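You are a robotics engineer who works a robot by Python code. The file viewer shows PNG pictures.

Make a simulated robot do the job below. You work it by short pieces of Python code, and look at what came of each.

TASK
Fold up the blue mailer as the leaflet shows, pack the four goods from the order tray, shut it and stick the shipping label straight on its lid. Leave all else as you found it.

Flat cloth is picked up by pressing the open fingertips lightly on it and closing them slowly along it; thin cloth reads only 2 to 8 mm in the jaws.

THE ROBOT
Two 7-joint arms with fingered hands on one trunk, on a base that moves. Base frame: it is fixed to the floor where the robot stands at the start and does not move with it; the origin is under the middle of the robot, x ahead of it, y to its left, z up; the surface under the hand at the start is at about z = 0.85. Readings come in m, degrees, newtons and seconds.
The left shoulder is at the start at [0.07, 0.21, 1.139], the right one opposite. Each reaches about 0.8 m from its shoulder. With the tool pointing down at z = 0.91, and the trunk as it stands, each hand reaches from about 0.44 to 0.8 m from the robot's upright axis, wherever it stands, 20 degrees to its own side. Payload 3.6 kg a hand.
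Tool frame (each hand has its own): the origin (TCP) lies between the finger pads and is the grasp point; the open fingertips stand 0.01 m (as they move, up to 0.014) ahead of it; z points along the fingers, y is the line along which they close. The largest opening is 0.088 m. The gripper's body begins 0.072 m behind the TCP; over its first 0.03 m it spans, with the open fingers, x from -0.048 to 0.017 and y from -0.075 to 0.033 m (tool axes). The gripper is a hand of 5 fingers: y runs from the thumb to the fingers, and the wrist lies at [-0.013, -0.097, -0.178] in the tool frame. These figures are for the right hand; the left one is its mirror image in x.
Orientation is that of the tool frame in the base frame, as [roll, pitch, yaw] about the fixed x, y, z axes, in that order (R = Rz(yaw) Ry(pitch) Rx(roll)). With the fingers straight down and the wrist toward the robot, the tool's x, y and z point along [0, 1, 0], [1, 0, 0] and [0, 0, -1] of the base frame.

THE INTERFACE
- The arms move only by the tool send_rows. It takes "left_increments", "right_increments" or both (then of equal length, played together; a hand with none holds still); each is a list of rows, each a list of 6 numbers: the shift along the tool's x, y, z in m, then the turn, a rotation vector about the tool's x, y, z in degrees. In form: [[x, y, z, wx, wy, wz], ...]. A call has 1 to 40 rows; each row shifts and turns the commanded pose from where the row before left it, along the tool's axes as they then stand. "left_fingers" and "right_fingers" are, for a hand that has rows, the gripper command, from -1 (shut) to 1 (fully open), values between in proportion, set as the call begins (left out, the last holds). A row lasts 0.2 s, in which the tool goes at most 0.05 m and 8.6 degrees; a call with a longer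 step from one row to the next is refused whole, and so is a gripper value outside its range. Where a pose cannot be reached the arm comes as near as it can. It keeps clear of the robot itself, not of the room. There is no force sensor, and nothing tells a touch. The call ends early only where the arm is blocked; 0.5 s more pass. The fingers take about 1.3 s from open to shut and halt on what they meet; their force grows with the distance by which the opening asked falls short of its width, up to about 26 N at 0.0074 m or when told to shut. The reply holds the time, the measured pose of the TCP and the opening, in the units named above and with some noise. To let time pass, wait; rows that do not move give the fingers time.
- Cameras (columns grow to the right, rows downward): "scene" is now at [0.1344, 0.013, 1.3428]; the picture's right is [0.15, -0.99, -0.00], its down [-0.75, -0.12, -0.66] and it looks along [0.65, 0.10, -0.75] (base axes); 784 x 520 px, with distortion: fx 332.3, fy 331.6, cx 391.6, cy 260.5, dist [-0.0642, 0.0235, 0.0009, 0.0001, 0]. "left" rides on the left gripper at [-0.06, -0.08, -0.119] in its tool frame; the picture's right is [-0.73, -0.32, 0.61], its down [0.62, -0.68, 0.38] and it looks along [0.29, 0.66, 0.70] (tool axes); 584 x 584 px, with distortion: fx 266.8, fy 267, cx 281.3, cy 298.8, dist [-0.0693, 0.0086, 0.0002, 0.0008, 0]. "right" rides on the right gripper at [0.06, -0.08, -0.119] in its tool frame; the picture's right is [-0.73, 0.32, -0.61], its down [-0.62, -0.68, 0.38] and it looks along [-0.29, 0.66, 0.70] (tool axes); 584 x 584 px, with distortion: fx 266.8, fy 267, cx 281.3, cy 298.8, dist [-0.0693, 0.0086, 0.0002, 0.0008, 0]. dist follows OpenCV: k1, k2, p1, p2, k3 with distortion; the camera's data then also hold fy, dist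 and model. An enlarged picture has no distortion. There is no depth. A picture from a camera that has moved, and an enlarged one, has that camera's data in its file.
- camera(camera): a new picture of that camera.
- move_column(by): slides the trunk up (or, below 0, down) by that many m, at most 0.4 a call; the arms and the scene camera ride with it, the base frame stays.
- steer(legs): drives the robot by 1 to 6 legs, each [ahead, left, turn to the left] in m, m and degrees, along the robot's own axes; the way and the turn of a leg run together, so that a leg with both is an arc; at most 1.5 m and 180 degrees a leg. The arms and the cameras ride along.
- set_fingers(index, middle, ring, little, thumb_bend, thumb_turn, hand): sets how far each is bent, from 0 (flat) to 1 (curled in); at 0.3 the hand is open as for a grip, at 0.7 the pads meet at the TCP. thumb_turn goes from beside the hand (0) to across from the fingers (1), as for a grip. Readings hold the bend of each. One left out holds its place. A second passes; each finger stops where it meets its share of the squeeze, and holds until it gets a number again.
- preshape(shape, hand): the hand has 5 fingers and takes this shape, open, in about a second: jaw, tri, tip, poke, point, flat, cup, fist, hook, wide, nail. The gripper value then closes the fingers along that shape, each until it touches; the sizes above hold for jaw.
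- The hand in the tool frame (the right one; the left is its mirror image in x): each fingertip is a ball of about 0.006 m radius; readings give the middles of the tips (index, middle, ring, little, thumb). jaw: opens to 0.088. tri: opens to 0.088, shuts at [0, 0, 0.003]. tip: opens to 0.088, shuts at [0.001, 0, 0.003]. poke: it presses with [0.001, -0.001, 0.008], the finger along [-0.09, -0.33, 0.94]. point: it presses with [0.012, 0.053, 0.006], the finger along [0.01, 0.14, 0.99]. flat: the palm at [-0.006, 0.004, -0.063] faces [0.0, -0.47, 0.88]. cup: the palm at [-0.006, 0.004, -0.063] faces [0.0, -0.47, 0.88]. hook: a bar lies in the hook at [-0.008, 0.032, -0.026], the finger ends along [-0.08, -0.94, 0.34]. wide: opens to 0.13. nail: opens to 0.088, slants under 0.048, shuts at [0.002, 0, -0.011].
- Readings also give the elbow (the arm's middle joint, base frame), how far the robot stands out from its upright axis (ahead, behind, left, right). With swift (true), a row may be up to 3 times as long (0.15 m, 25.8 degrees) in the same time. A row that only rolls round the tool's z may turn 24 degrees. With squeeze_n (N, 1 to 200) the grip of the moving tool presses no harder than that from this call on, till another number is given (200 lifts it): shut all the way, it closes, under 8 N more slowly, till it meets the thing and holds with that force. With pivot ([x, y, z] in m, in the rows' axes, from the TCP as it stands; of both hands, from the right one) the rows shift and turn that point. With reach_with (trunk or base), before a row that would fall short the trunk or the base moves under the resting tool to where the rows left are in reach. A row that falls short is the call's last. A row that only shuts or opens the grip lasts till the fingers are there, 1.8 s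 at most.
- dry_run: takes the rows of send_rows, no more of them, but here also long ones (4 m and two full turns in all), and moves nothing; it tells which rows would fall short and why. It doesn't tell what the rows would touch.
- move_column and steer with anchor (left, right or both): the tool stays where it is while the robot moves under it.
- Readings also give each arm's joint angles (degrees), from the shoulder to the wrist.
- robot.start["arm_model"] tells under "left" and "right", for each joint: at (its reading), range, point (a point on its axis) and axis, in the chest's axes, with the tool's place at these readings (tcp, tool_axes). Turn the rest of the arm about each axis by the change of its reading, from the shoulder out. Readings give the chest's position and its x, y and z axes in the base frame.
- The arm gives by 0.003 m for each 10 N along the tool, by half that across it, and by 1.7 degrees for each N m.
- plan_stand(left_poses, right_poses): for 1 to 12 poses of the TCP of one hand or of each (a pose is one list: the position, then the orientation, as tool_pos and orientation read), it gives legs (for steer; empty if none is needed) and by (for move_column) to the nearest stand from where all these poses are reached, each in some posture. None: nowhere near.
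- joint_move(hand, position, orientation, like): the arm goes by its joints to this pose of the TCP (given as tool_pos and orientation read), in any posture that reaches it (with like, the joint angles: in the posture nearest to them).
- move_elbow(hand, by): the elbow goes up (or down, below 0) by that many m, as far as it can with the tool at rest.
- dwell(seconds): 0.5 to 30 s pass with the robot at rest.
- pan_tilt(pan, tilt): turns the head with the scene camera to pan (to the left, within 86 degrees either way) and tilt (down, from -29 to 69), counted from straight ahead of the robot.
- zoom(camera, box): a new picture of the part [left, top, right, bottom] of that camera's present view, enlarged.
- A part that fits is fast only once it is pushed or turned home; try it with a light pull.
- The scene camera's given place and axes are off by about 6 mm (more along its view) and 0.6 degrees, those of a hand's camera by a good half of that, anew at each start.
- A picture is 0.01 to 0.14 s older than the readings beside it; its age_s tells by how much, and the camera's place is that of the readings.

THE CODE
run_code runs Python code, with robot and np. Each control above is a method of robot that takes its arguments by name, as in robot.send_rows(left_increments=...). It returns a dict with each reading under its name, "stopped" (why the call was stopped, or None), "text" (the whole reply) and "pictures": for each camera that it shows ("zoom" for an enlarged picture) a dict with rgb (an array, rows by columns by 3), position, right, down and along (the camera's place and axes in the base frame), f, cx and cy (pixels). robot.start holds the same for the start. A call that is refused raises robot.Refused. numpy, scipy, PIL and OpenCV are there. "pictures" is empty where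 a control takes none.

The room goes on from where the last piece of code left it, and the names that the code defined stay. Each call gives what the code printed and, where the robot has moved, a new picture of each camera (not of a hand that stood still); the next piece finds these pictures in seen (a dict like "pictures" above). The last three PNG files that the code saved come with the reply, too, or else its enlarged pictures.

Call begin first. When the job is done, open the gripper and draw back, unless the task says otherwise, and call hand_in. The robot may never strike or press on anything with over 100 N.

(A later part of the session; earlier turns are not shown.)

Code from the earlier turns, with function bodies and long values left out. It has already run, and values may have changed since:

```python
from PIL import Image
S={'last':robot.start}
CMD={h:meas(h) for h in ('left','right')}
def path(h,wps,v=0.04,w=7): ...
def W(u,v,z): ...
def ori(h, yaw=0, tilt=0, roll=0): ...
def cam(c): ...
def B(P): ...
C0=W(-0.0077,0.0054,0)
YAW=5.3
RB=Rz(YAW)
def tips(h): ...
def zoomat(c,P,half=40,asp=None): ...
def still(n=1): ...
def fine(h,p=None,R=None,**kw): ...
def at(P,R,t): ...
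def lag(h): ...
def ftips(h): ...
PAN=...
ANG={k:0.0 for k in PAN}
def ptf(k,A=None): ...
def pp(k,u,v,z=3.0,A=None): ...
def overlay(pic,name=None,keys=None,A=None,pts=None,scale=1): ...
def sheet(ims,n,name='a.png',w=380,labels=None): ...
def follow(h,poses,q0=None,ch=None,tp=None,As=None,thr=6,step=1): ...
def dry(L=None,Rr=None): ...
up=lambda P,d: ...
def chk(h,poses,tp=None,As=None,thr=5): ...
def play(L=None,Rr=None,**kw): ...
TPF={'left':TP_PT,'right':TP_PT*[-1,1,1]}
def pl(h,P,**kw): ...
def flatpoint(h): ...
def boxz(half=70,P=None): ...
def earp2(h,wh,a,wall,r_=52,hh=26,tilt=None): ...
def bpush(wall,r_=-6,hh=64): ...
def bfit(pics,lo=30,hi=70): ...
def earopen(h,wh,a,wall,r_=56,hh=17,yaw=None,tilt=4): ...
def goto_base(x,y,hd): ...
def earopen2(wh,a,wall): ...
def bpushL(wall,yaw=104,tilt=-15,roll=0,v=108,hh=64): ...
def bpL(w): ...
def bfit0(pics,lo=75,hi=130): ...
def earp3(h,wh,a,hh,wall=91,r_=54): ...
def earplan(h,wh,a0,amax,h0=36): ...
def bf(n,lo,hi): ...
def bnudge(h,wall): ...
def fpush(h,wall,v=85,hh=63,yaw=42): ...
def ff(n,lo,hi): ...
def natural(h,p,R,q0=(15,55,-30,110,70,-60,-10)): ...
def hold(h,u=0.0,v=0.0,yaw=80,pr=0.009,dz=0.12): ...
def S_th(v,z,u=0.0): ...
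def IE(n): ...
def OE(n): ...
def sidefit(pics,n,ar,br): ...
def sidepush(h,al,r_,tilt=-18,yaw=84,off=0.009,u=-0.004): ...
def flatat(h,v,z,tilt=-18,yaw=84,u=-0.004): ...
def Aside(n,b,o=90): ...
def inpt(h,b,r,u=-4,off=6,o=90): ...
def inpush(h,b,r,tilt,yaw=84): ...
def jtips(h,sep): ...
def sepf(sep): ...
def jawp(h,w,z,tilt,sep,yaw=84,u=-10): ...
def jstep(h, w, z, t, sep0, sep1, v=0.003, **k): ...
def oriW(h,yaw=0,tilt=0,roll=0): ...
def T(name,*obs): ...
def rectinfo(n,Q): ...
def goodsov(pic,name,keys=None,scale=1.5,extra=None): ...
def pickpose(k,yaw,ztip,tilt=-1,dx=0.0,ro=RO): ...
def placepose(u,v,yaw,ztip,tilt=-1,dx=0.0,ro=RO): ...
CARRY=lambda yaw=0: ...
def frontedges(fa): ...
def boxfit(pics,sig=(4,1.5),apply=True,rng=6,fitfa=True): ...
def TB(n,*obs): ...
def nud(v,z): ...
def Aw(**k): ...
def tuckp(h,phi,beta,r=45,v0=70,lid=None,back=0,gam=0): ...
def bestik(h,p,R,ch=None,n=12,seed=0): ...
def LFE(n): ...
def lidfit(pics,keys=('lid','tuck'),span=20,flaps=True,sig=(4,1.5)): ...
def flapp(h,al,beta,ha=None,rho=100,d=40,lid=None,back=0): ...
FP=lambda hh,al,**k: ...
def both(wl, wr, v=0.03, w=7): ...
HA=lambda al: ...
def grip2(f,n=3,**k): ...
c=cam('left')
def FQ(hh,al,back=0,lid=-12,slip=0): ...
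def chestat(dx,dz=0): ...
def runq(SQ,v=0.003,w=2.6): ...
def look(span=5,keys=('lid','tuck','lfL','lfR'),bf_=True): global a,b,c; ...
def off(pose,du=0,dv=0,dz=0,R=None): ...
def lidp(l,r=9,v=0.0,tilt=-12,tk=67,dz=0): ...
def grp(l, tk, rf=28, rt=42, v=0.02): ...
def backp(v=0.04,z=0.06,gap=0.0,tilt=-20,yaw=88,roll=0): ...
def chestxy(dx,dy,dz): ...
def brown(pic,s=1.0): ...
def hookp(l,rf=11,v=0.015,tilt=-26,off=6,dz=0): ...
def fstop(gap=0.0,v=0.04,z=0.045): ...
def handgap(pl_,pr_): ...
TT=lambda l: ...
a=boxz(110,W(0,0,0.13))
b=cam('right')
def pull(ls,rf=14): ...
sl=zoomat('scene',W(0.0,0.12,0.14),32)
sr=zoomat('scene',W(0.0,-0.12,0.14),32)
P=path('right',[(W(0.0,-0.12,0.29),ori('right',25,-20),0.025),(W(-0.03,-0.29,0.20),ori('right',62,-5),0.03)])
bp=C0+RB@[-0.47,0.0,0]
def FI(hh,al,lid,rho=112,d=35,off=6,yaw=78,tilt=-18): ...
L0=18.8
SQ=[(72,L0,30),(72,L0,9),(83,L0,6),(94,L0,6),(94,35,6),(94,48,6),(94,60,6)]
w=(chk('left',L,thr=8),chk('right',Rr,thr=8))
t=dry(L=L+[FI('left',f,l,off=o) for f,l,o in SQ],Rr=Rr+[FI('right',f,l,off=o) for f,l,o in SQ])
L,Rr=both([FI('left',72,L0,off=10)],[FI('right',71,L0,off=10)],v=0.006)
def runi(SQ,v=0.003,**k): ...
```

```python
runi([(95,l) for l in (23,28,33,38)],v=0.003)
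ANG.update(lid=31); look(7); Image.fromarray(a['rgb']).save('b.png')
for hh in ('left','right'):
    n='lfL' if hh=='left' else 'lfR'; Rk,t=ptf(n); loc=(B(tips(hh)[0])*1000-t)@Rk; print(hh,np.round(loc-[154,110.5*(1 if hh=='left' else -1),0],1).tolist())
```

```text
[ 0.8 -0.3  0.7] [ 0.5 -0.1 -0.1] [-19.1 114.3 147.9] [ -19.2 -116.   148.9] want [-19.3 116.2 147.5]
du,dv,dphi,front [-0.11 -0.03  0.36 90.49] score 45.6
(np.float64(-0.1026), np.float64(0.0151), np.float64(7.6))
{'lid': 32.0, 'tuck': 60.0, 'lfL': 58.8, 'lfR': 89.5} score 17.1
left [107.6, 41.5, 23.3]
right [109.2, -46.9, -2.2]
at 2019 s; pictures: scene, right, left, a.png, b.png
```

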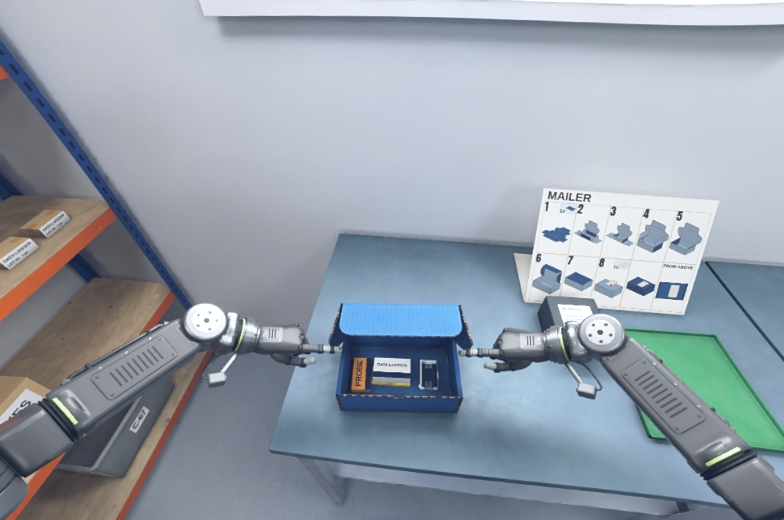

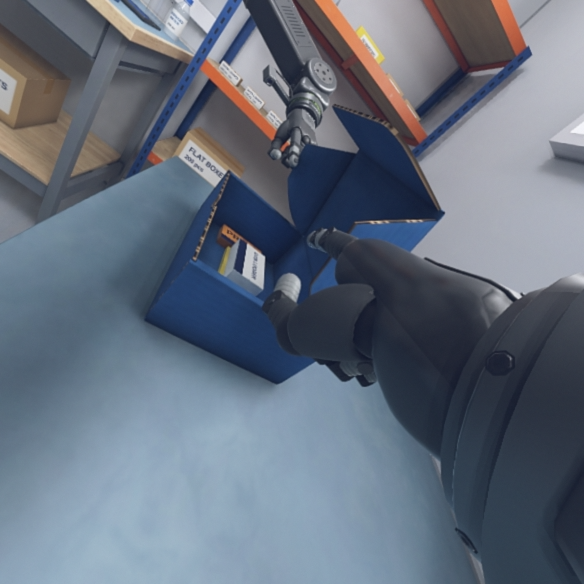

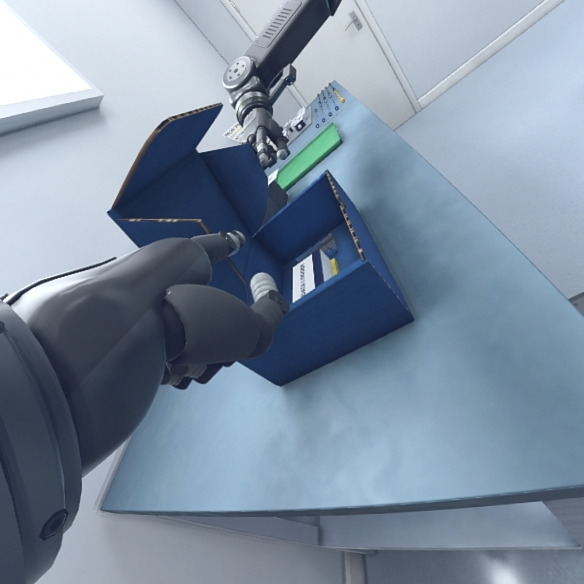

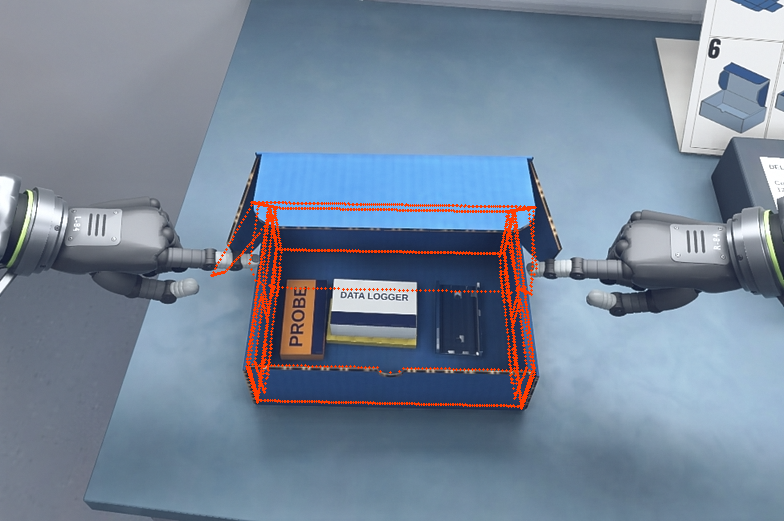

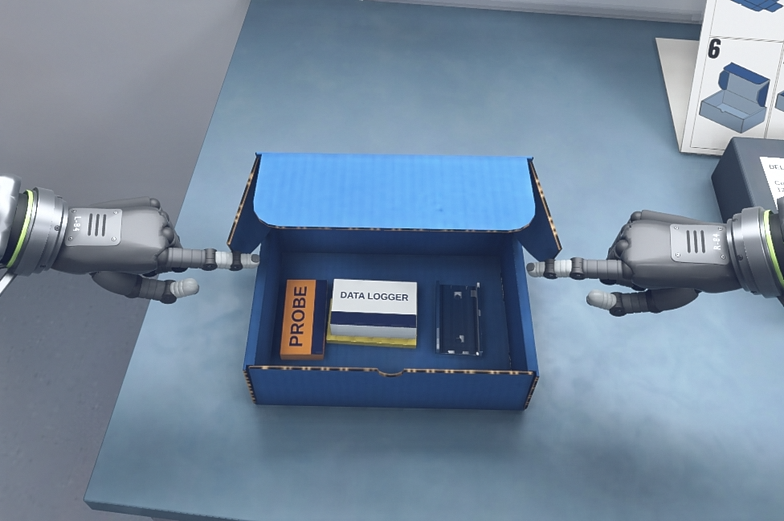

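```python
import inspect
ANG.update(lid=17,tuck=68,lfL=75,lfR=75)
print(ANG)
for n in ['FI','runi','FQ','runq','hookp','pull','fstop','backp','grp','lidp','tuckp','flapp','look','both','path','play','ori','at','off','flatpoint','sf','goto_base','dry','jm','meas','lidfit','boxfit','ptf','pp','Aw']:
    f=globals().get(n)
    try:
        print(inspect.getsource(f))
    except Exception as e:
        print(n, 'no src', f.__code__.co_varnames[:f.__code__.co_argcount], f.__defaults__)
```

```text
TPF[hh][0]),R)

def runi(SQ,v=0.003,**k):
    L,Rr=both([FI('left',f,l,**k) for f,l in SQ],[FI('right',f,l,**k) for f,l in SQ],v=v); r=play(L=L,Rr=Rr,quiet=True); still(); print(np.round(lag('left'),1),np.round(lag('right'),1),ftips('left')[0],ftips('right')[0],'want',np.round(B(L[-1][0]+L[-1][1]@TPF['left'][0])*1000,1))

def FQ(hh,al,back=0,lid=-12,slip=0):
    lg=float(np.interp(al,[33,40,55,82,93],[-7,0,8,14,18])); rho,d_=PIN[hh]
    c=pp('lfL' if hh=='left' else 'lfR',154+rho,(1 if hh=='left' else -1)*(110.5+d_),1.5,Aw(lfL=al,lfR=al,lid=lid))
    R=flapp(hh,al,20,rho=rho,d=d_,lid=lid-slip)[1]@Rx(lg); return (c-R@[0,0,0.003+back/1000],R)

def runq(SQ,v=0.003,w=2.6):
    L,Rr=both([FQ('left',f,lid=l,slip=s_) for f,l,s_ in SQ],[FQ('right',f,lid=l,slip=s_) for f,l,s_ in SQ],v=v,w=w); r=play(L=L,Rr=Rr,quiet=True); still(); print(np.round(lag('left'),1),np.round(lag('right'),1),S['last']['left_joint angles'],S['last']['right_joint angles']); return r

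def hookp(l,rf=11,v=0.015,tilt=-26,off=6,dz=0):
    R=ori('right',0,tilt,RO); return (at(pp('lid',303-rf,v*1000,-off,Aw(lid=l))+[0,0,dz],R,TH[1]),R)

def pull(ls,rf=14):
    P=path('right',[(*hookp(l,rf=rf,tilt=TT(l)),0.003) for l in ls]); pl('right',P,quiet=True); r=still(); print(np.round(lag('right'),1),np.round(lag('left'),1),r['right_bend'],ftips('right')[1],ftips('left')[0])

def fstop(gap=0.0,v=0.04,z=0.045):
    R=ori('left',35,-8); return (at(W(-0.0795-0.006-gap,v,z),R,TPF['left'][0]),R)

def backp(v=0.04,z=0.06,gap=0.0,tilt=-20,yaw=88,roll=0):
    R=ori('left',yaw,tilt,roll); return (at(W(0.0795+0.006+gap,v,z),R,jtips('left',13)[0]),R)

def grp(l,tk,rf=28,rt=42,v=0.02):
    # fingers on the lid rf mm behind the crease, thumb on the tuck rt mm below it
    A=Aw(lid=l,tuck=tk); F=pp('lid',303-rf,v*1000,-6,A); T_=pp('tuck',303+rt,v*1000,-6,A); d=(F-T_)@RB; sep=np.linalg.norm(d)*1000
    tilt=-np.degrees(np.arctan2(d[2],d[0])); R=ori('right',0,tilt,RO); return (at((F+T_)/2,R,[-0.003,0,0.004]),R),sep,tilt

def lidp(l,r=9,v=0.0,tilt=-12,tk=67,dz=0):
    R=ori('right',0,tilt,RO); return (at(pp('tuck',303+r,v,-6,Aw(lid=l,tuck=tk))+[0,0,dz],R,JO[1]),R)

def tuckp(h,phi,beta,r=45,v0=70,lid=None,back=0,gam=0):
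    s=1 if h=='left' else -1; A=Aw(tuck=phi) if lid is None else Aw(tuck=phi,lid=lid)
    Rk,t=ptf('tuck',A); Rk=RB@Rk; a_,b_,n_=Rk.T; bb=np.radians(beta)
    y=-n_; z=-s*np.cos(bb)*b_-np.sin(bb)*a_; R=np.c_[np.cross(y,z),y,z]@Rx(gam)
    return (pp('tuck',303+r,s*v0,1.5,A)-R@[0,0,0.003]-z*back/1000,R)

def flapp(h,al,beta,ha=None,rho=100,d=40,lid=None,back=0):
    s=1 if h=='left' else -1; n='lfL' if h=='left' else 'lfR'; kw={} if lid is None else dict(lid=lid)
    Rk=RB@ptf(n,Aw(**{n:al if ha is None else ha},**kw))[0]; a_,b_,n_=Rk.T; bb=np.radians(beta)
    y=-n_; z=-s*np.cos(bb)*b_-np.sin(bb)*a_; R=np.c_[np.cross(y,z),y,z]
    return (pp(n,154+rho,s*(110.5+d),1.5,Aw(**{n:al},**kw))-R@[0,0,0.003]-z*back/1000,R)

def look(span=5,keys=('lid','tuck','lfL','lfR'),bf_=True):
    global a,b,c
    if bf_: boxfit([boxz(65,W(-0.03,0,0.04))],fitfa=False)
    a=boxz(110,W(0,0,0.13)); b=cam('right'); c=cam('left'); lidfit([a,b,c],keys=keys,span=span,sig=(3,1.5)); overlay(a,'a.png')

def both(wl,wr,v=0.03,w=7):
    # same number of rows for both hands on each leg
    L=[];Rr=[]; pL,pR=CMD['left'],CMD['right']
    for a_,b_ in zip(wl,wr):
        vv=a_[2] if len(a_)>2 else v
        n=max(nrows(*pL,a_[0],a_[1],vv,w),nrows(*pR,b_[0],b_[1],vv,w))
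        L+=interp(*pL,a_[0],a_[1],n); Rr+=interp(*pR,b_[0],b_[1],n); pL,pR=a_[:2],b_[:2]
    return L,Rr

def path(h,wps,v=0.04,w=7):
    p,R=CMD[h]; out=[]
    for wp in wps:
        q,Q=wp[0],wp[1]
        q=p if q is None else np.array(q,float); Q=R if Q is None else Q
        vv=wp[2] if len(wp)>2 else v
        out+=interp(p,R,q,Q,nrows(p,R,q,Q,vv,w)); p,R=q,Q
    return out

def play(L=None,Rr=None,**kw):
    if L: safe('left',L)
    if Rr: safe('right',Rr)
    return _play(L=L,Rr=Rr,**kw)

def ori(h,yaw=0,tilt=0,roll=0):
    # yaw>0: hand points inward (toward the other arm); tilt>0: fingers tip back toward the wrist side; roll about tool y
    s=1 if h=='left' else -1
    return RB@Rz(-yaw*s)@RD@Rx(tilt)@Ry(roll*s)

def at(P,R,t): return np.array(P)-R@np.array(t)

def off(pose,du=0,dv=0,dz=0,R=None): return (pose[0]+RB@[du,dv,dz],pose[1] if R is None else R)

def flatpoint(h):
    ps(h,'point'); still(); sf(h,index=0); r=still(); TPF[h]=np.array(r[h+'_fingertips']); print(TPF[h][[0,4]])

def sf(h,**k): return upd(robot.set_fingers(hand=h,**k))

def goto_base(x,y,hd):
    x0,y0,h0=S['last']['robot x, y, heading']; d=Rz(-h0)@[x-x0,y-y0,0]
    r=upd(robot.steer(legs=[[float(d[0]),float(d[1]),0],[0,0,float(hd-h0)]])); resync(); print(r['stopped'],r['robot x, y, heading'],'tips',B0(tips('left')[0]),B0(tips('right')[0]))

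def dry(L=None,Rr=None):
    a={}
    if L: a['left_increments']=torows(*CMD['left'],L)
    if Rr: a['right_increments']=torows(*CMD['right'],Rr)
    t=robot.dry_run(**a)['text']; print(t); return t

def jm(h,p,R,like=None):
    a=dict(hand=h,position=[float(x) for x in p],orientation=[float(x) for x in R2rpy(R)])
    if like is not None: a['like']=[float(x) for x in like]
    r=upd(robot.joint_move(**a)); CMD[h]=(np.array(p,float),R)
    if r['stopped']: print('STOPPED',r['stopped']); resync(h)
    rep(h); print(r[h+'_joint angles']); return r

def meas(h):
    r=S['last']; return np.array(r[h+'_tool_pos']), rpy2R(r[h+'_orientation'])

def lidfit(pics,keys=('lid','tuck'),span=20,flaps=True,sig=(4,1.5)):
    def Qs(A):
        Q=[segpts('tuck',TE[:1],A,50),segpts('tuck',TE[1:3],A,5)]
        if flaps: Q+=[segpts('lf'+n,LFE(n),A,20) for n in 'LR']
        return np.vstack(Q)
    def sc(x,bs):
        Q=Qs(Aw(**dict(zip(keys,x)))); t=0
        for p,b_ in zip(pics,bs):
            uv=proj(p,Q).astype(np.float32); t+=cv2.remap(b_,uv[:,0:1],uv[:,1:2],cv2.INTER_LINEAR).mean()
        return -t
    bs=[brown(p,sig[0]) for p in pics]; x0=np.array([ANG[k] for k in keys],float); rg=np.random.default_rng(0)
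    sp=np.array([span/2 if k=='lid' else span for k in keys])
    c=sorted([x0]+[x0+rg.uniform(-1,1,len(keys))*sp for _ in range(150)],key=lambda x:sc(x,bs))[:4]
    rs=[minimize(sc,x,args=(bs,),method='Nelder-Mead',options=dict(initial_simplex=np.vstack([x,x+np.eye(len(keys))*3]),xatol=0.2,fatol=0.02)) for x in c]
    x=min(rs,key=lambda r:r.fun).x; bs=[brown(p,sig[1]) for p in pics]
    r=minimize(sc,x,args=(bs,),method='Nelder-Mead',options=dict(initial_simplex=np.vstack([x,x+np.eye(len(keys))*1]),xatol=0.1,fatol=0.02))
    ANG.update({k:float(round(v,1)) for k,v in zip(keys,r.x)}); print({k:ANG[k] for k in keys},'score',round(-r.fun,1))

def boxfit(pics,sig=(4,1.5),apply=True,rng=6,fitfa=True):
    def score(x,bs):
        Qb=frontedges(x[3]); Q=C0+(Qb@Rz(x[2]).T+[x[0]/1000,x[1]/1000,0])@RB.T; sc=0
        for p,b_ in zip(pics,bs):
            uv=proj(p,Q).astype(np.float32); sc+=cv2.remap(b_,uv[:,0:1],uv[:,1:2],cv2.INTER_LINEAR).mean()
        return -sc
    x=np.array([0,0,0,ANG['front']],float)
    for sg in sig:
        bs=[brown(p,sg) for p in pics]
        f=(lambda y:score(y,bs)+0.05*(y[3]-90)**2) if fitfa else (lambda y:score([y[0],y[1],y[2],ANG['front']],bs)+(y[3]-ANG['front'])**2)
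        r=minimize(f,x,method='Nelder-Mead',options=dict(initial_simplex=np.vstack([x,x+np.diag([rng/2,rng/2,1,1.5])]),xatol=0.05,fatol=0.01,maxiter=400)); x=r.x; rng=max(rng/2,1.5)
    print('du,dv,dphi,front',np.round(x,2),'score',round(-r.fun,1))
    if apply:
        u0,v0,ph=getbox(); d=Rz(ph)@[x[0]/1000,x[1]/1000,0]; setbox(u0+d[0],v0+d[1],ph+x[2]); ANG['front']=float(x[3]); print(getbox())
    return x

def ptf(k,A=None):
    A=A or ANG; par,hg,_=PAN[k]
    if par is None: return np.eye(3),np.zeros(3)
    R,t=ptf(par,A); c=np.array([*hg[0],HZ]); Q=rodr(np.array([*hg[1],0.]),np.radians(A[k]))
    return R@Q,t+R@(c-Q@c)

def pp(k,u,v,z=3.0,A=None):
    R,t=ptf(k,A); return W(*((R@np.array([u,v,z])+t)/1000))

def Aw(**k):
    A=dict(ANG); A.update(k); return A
at 2019 s; pictures: none, as the robot has not moved
```

```python
print(PAN.keys()); print(PAN['lfL'],PAN['lid'],PAN['tuck'])
print(ftips('left'),ftips('right'))
a=boxz(130,W(0,0,0.11)); b=cam('right'); c=cam('left')
overlay(a,'a.png')
from PIL import Image
Image.fromarray(b['rgb']).save('b.png'); Image.fromarray(c['rgb']).save('c.png')
```

```text
dict_keys(['base', 'front', 'back', 'lid', 'tuck', 'feL', 'beL', 'outL', 'brL', 'inL', 'lfL', 'feR', 'beR', 'outR', 'brR', 'inR', 'lfR'])
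('lid', ((0, 110.5), (1, 0)), [(156, 110.5), (159, 124), (168, 139), (188, 158), (218, 177.5), (273, 177.5), (297, 110.5)]) ('back', ((154, 0), (0, -1)), [(154, -110.5), (303, -110.5), (303, 110.5), (154, 110.5)]) ('lid', ((303, 0), (0, -1)), [(303, -105), (355, -105), (368, -99), (373.5, -85), (373.5, 85), (368, 99), (355, 105), (303, 105)])
[[-18.3 114.4 147.9]
 [-18.1 208.  148.1]
 [ -6.1 214.1 151.9]
 [  4.  216.3 155.1]
 [-33.7 166.4 134.3]] [[ -19.9 -115.9  148.9]
 [ -21.5 -208.3  147.1]
 [  -8.9 -215.   149.5]
 [   0.3 -217.8  154. ]
 [ -35.8 -166.2  131.6]]
at 2019 s; pictures: a.png, b.png, c.png
```

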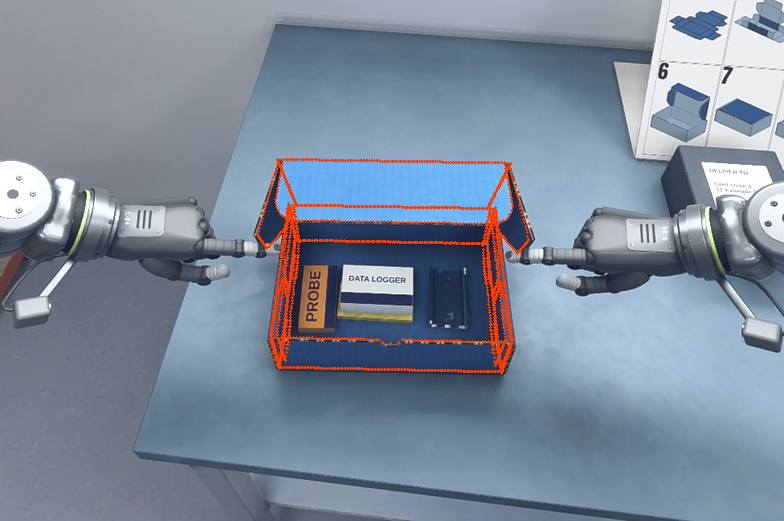

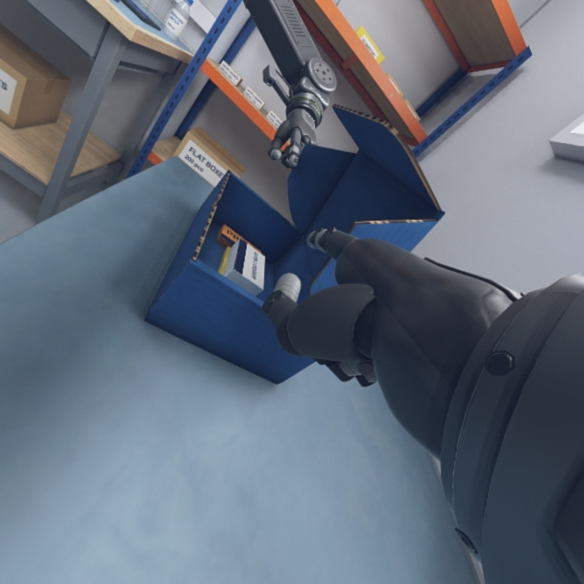

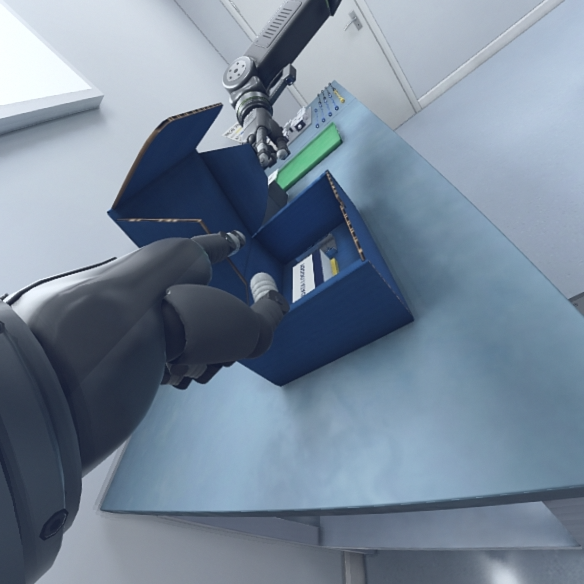

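```python
L,Rr=both([off(CMD['left'],du=-0.004),off(CMD['left'],du=-0.004,dv=0.045)],[off(CMD['right'],du=-0.004),off(CMD['right'],du=-0.004,dv=-0.045)],v=0.01)
play(L=L,Rr=Rr,quiet=True); still()
look(span=6); print(ftips('left')[0],ftips('right')[0])
for al in (75,90,100,112):
    for lid in (17,10):
        print(al,lid,np.round(B(FI('left',al,lid)[0]+FI('left',al,lid)[1]@TPF['left'][0])*1000,1))
```

```text
du,dv,dphi,front [-0.16 -0.21 -0.   90.44] score 46.4
(np.float64(-0.1027), np.float64(0.0149), np.float64(7.6))
{'lid': 17.7, 'tuck': 68.4, 'lfL': 75.2, 'lfR': 73.4} score 38.8
[-22.4 162.4 146.9] [ -24.5 -160.6  148.1]
75 17 [ 15.1 128.1 178.7]
75 10 [ 27.6 128.1 185.6]
90 17 [ 11.8 119.3 177.7]
90 10 [ 24.2 119.3 185. ]
100 17 [ 10.9 113.1 177.5]
100 10 [ 23.2 113.1 184.8]
112 17 [ 11.1 105.5 177.5]
112 10 [ 23.4 105.5 184.9]
at 2021 s; pictures: scene, right, left, a.png
```

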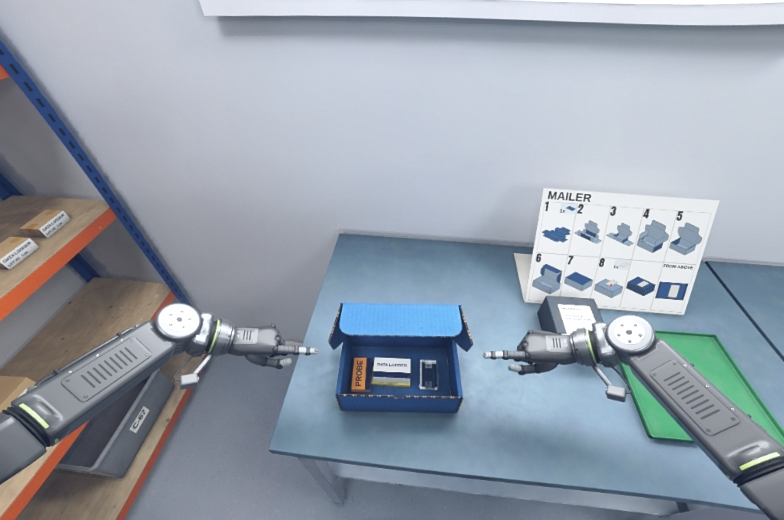

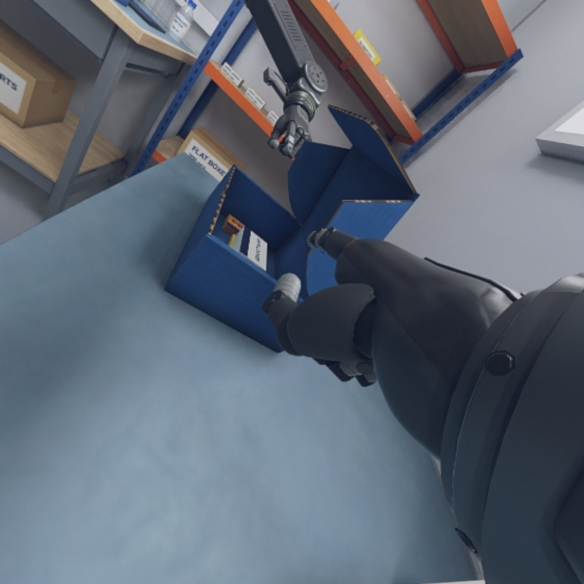

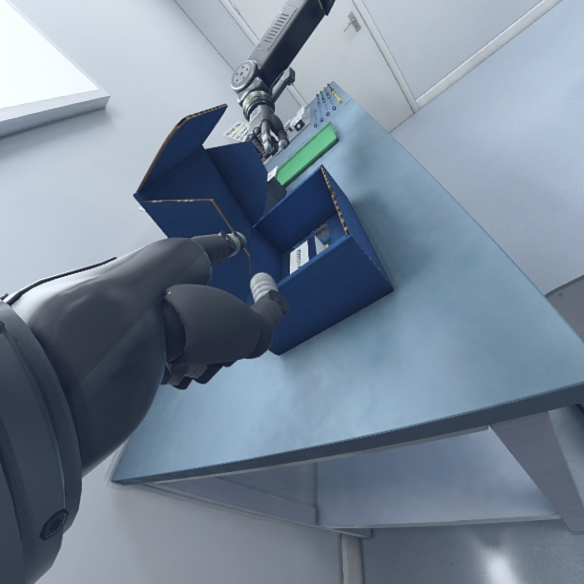

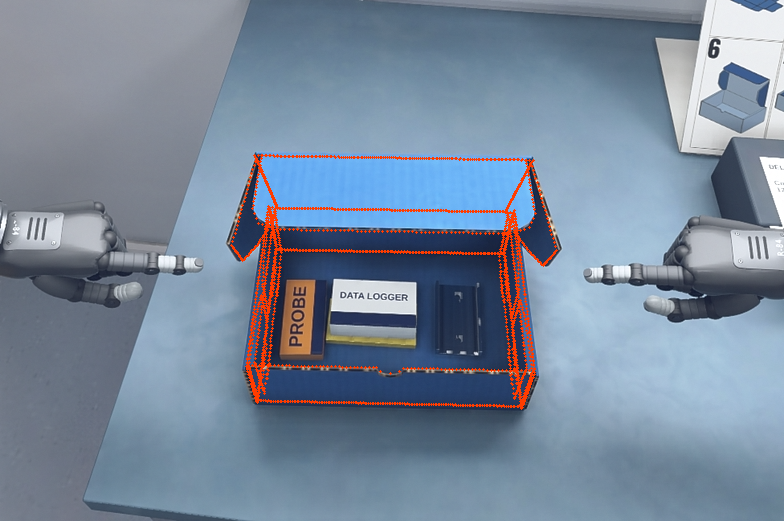

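```python
runi([(75,17.5)],v=0.015,off=35,d=38)
runi([(75,17.5)],v=0.008,off=10,d=38)
runi([(80,17),(88,16.5),(95,16)],d=38)
look(span=5,bf_=False) if False else None
ANG.update(lfL=95,lfR=95,lid=16); look(span=6)
```

```text
[0.9 0.7 0. ] [ 1.7  0.3 -0.5] [ 19.6 158.3 178.9] [  20.4 -156.3  180.6] want [ 18.7 156.8 179.5]
[ 0.6 -0.2  0.7] [ 0.6  0.4 -0.3] [ 13.2 133.2 177.7] [  13.1 -132.   178.9] want [ 12.5 132.7 177.6]
[ 1.8  1.7 -0.3] [-0.1 -0.4  0. ] [  8.4 121.5 169.3] [  11.9 -112.7  187.6] want [ 10.  116.  177.9]
du,dv,dphi,front [ 0.22  0.28  0.11 90.35] score 45.3
(np.float64(-0.1025), np.float64(0.0152), np.float64(7.71))
{'lid': 16.4, 'tuck': 67.9, 'lfL': 95.5, 'lfR': 95.1} score 33.0
at 2029 s; pictures: scene, right, left, a.png
```

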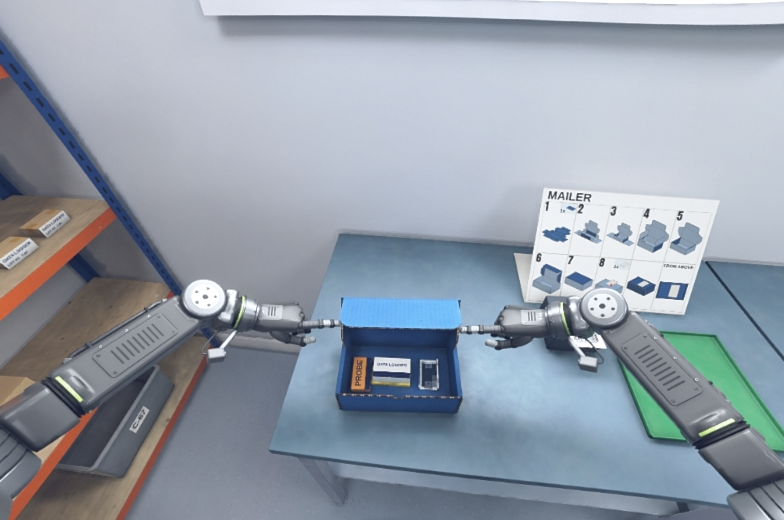

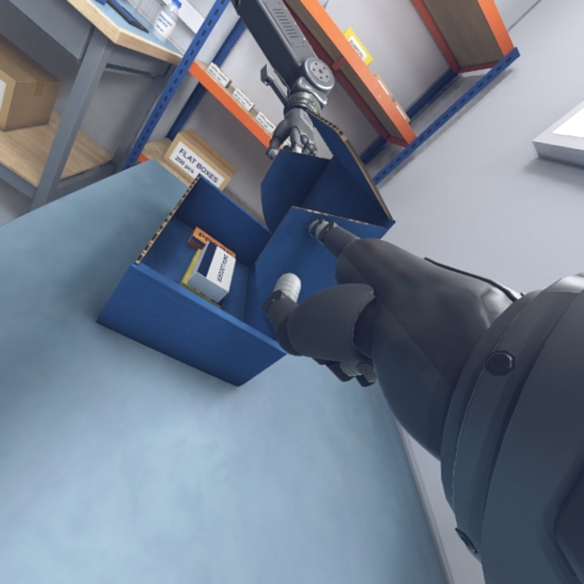

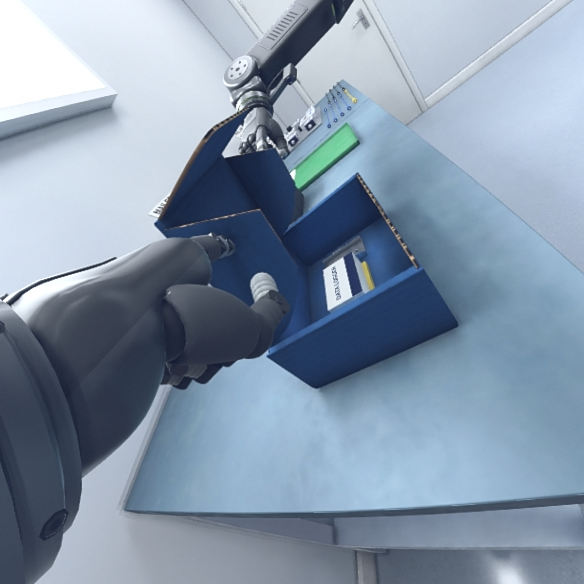

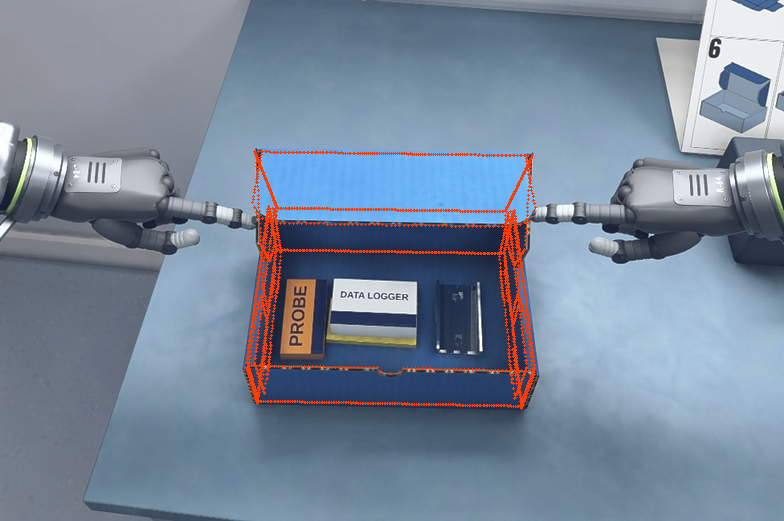

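```python
r=S['last']; print(r['left_bend'],r['right_bend']); print(np.array(r['left_fingertips'])[0],TPF['left'][0],np.array(r['right_fingertips'])[0],TPF['right'][0])
ims=[zoomat('scene',W(0.04,0.112,0.11),30),zoomat('scene',W(0.04,-0.112,0.11),30),zoomat('right',W(0.05,0.112,0.10),55),zoomat('left',W(0.05,-0.112,0.10),55)]
sheet([i['rgb'] for i in ims],2,'a.png',w=700)
```

```text
[0.08, 1.0, 1.0, 1.0, 0.98, 0.87] [0.0, 1.0, 1.0, 1.0, 0.99, 0.87]
[-0.0121  0.0729 -0.0135] [-0.0099  0.0797 -0.02  ] [ 0.0092  0.0869 -0.028 ] [ 0.01    0.08   -0.0206]
at 2032 s; pictures: a.png
```

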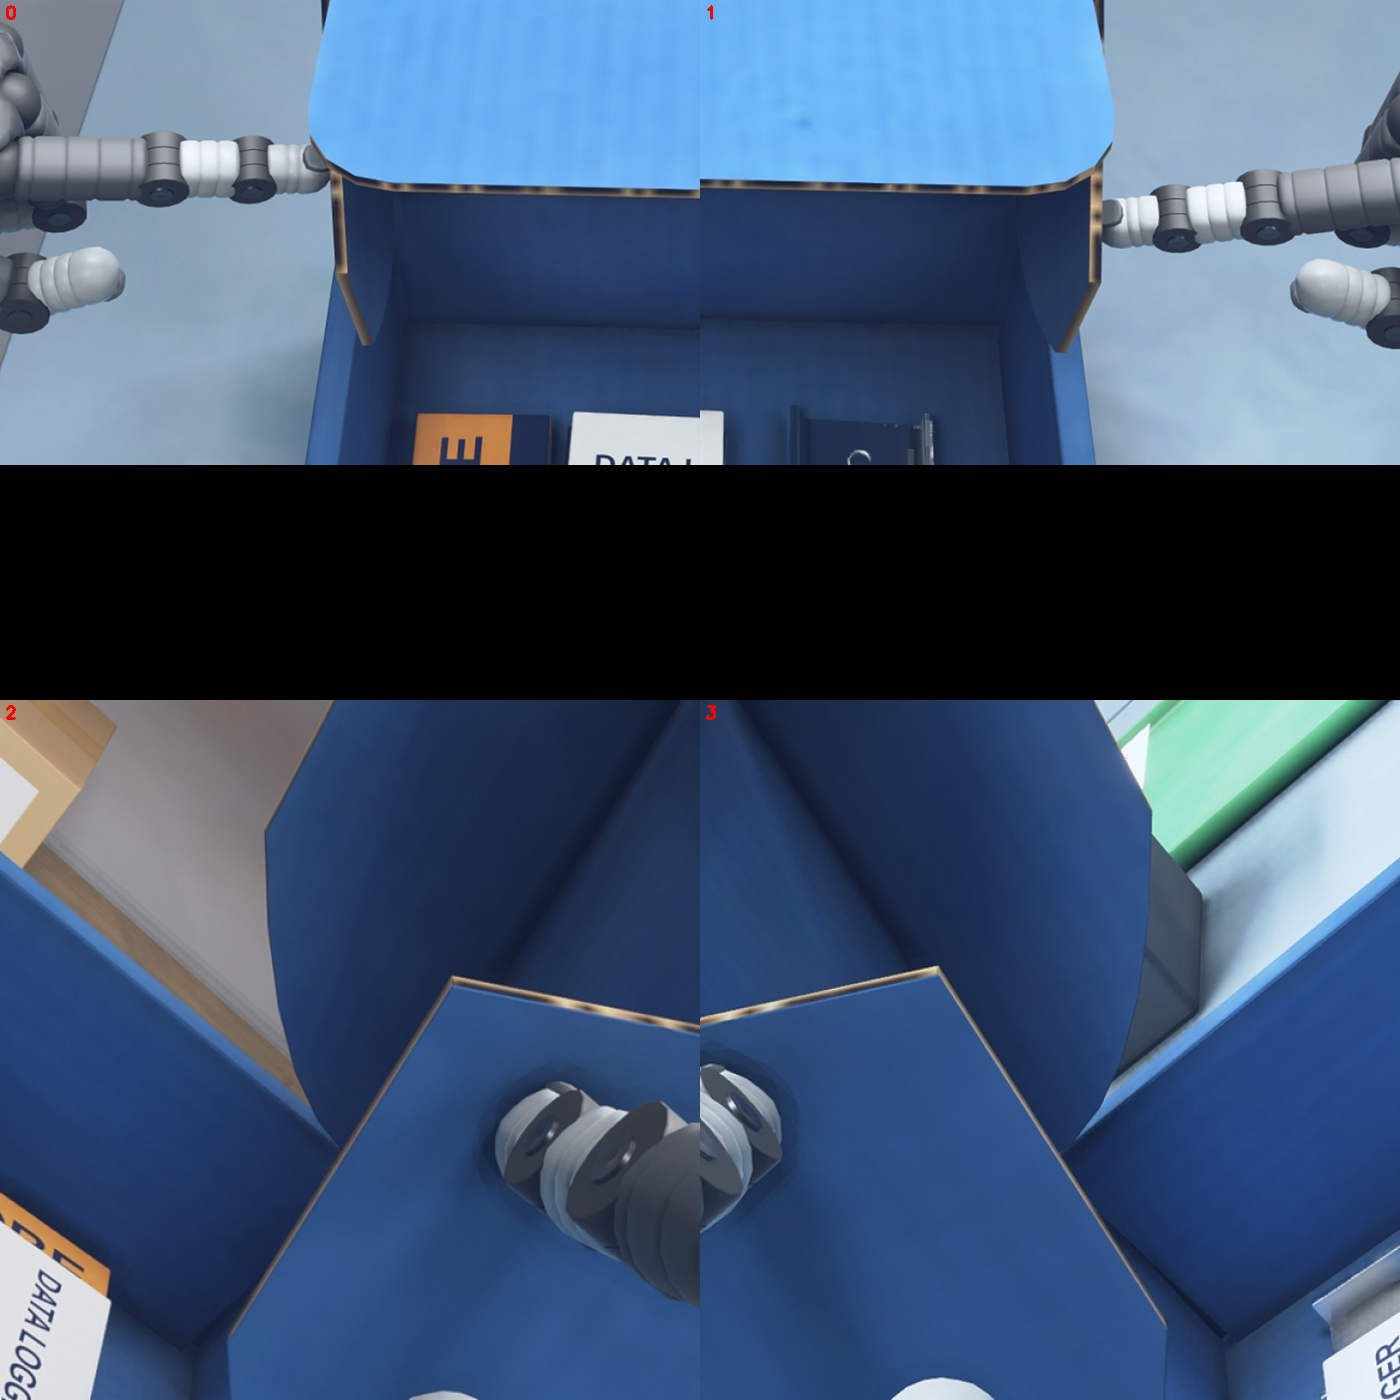

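```python
runi([(100,16),(106,15.5)],d=38)
r=S['last']; print(r['left_bend'],r['right_bend'])
ANG.update(lfL=104,lfR=104,lid=15); look(span=6)
ims=[zoomat('scene',W(0.04,0.112,0.11),30),zoomat('scene',W(0.04,-0.112,0.11),30)]
sheet([i['rgb'] for i in ims],2,'b.png',w=700)
```

```text
[ 0.6 -0.1 -0.8] [ 0.7 -0.9 -1.5] [  3.1 107.8 175. ] [  15.3 -109.   179.8] want [ 10.6 108.5 178.4]
[0.01, 1.0, 1.0, 1.0, 0.98, 0.87] [0.0, 1.0, 1.0, 1.0, 0.99, 0.87]
du,dv,dphi,front [ 2.61  0.38 -1.08 90.43] score 45.2
(np.float64(-0.1), np.float64(0.0159), np.float64(6.63))
{'lid': 9.9, 'tuck': 71.2, 'lfL': 107.4, 'lfR': 99.5} score 34.3
at 2035 s; pictures: scene, right, left, a.png, b.png
```

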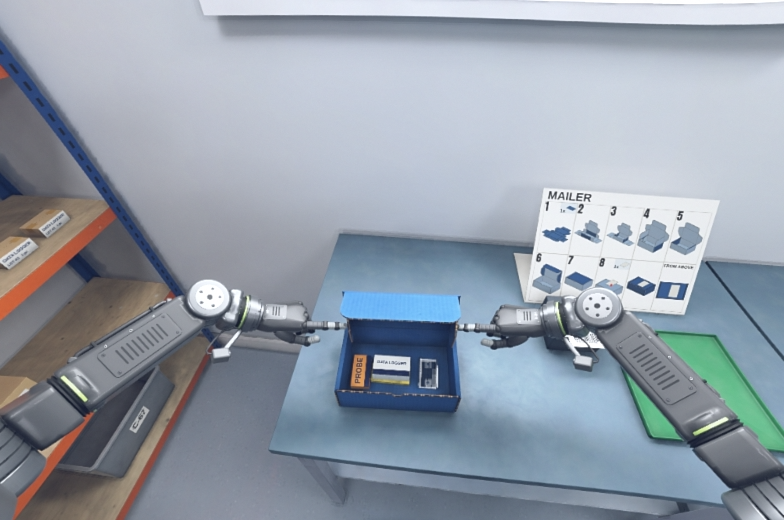

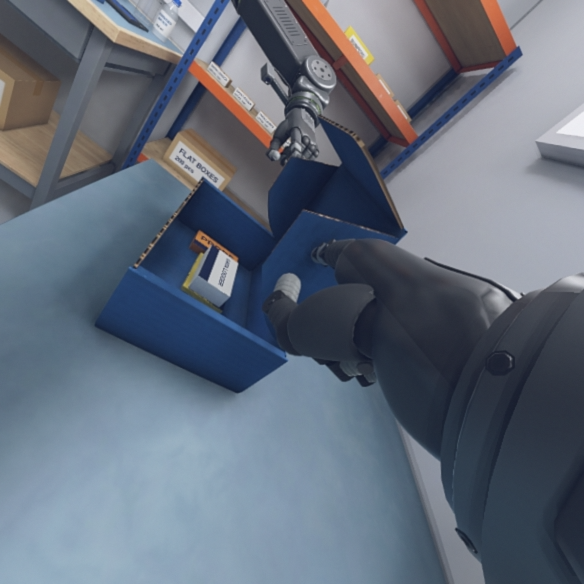

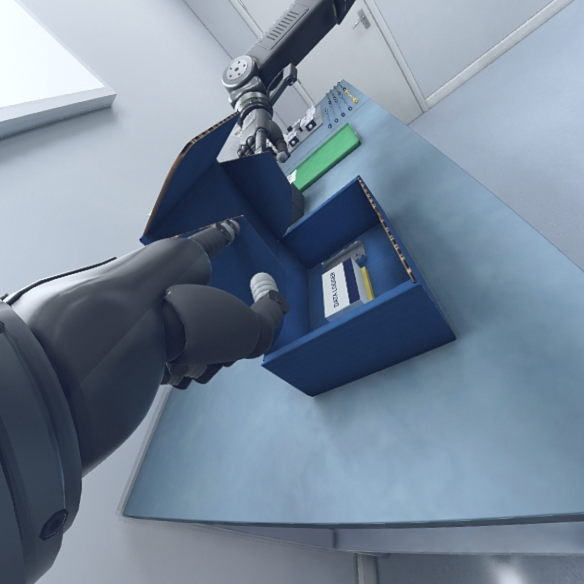

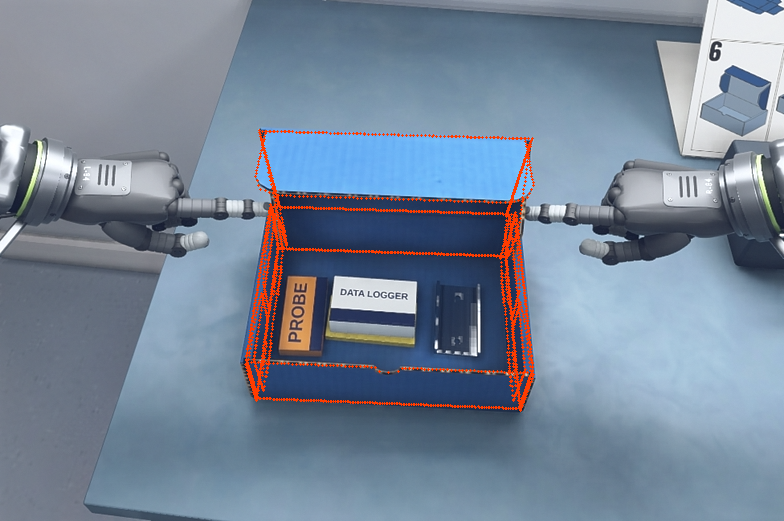

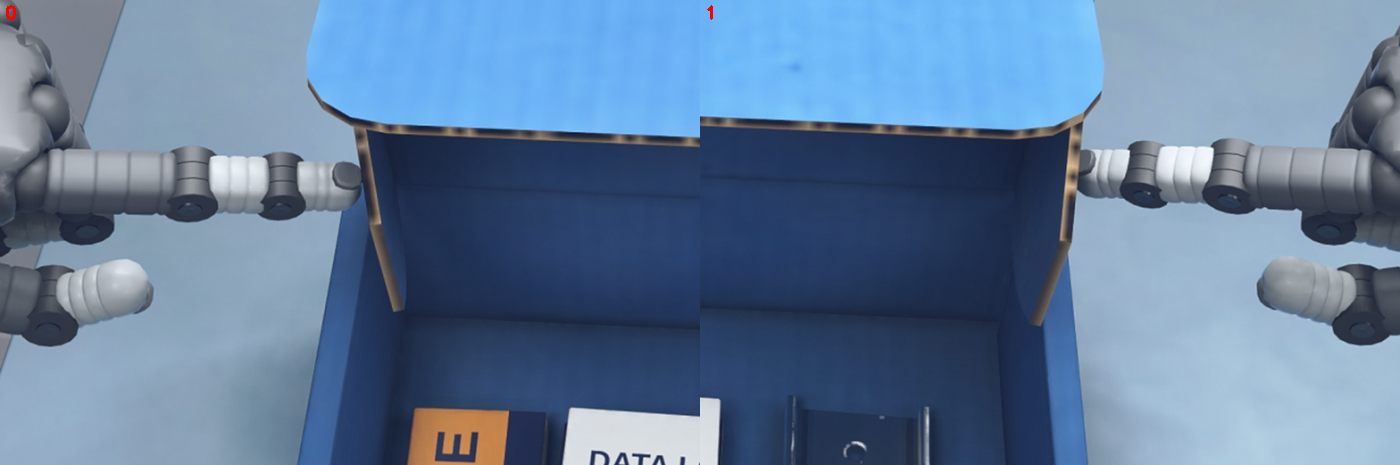

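```python
L,Rr=both([off(CMD['left'],dv=0.032)],[off(CMD['right'],dv=-0.032)],v=0.005)
play(L=L,Rr=Rr,quiet=True); still()
ANG.update(lfL=86,lfR=82,lid=15,tuck=68); look(span=8); print(ftips('left')[0],ftips('right')[0])
ims=[zoomat('scene',W(0.04,0.112,0.11),30),zoomat('scene',W(0.04,-0.112,0.11),30)]
sheet([i['rgb'] for i in ims],2,'b.png',w=700)
```

```text
du,dv,dphi,front [18.11  4.07 -7.49 90.38] score 43.9
(np.float64(-0.0825), np.float64(0.022), np.float64(-0.86))
{'lid': 18.1, 'tuck': 68.4, 'lfL': 79.8, 'lfR': 77.5} score 38.3
[-30.2 133.6 181.3] [  13.6 -141.4  177.3]
at 2037 s; pictures: scene, right, left, a.png, b.png
```

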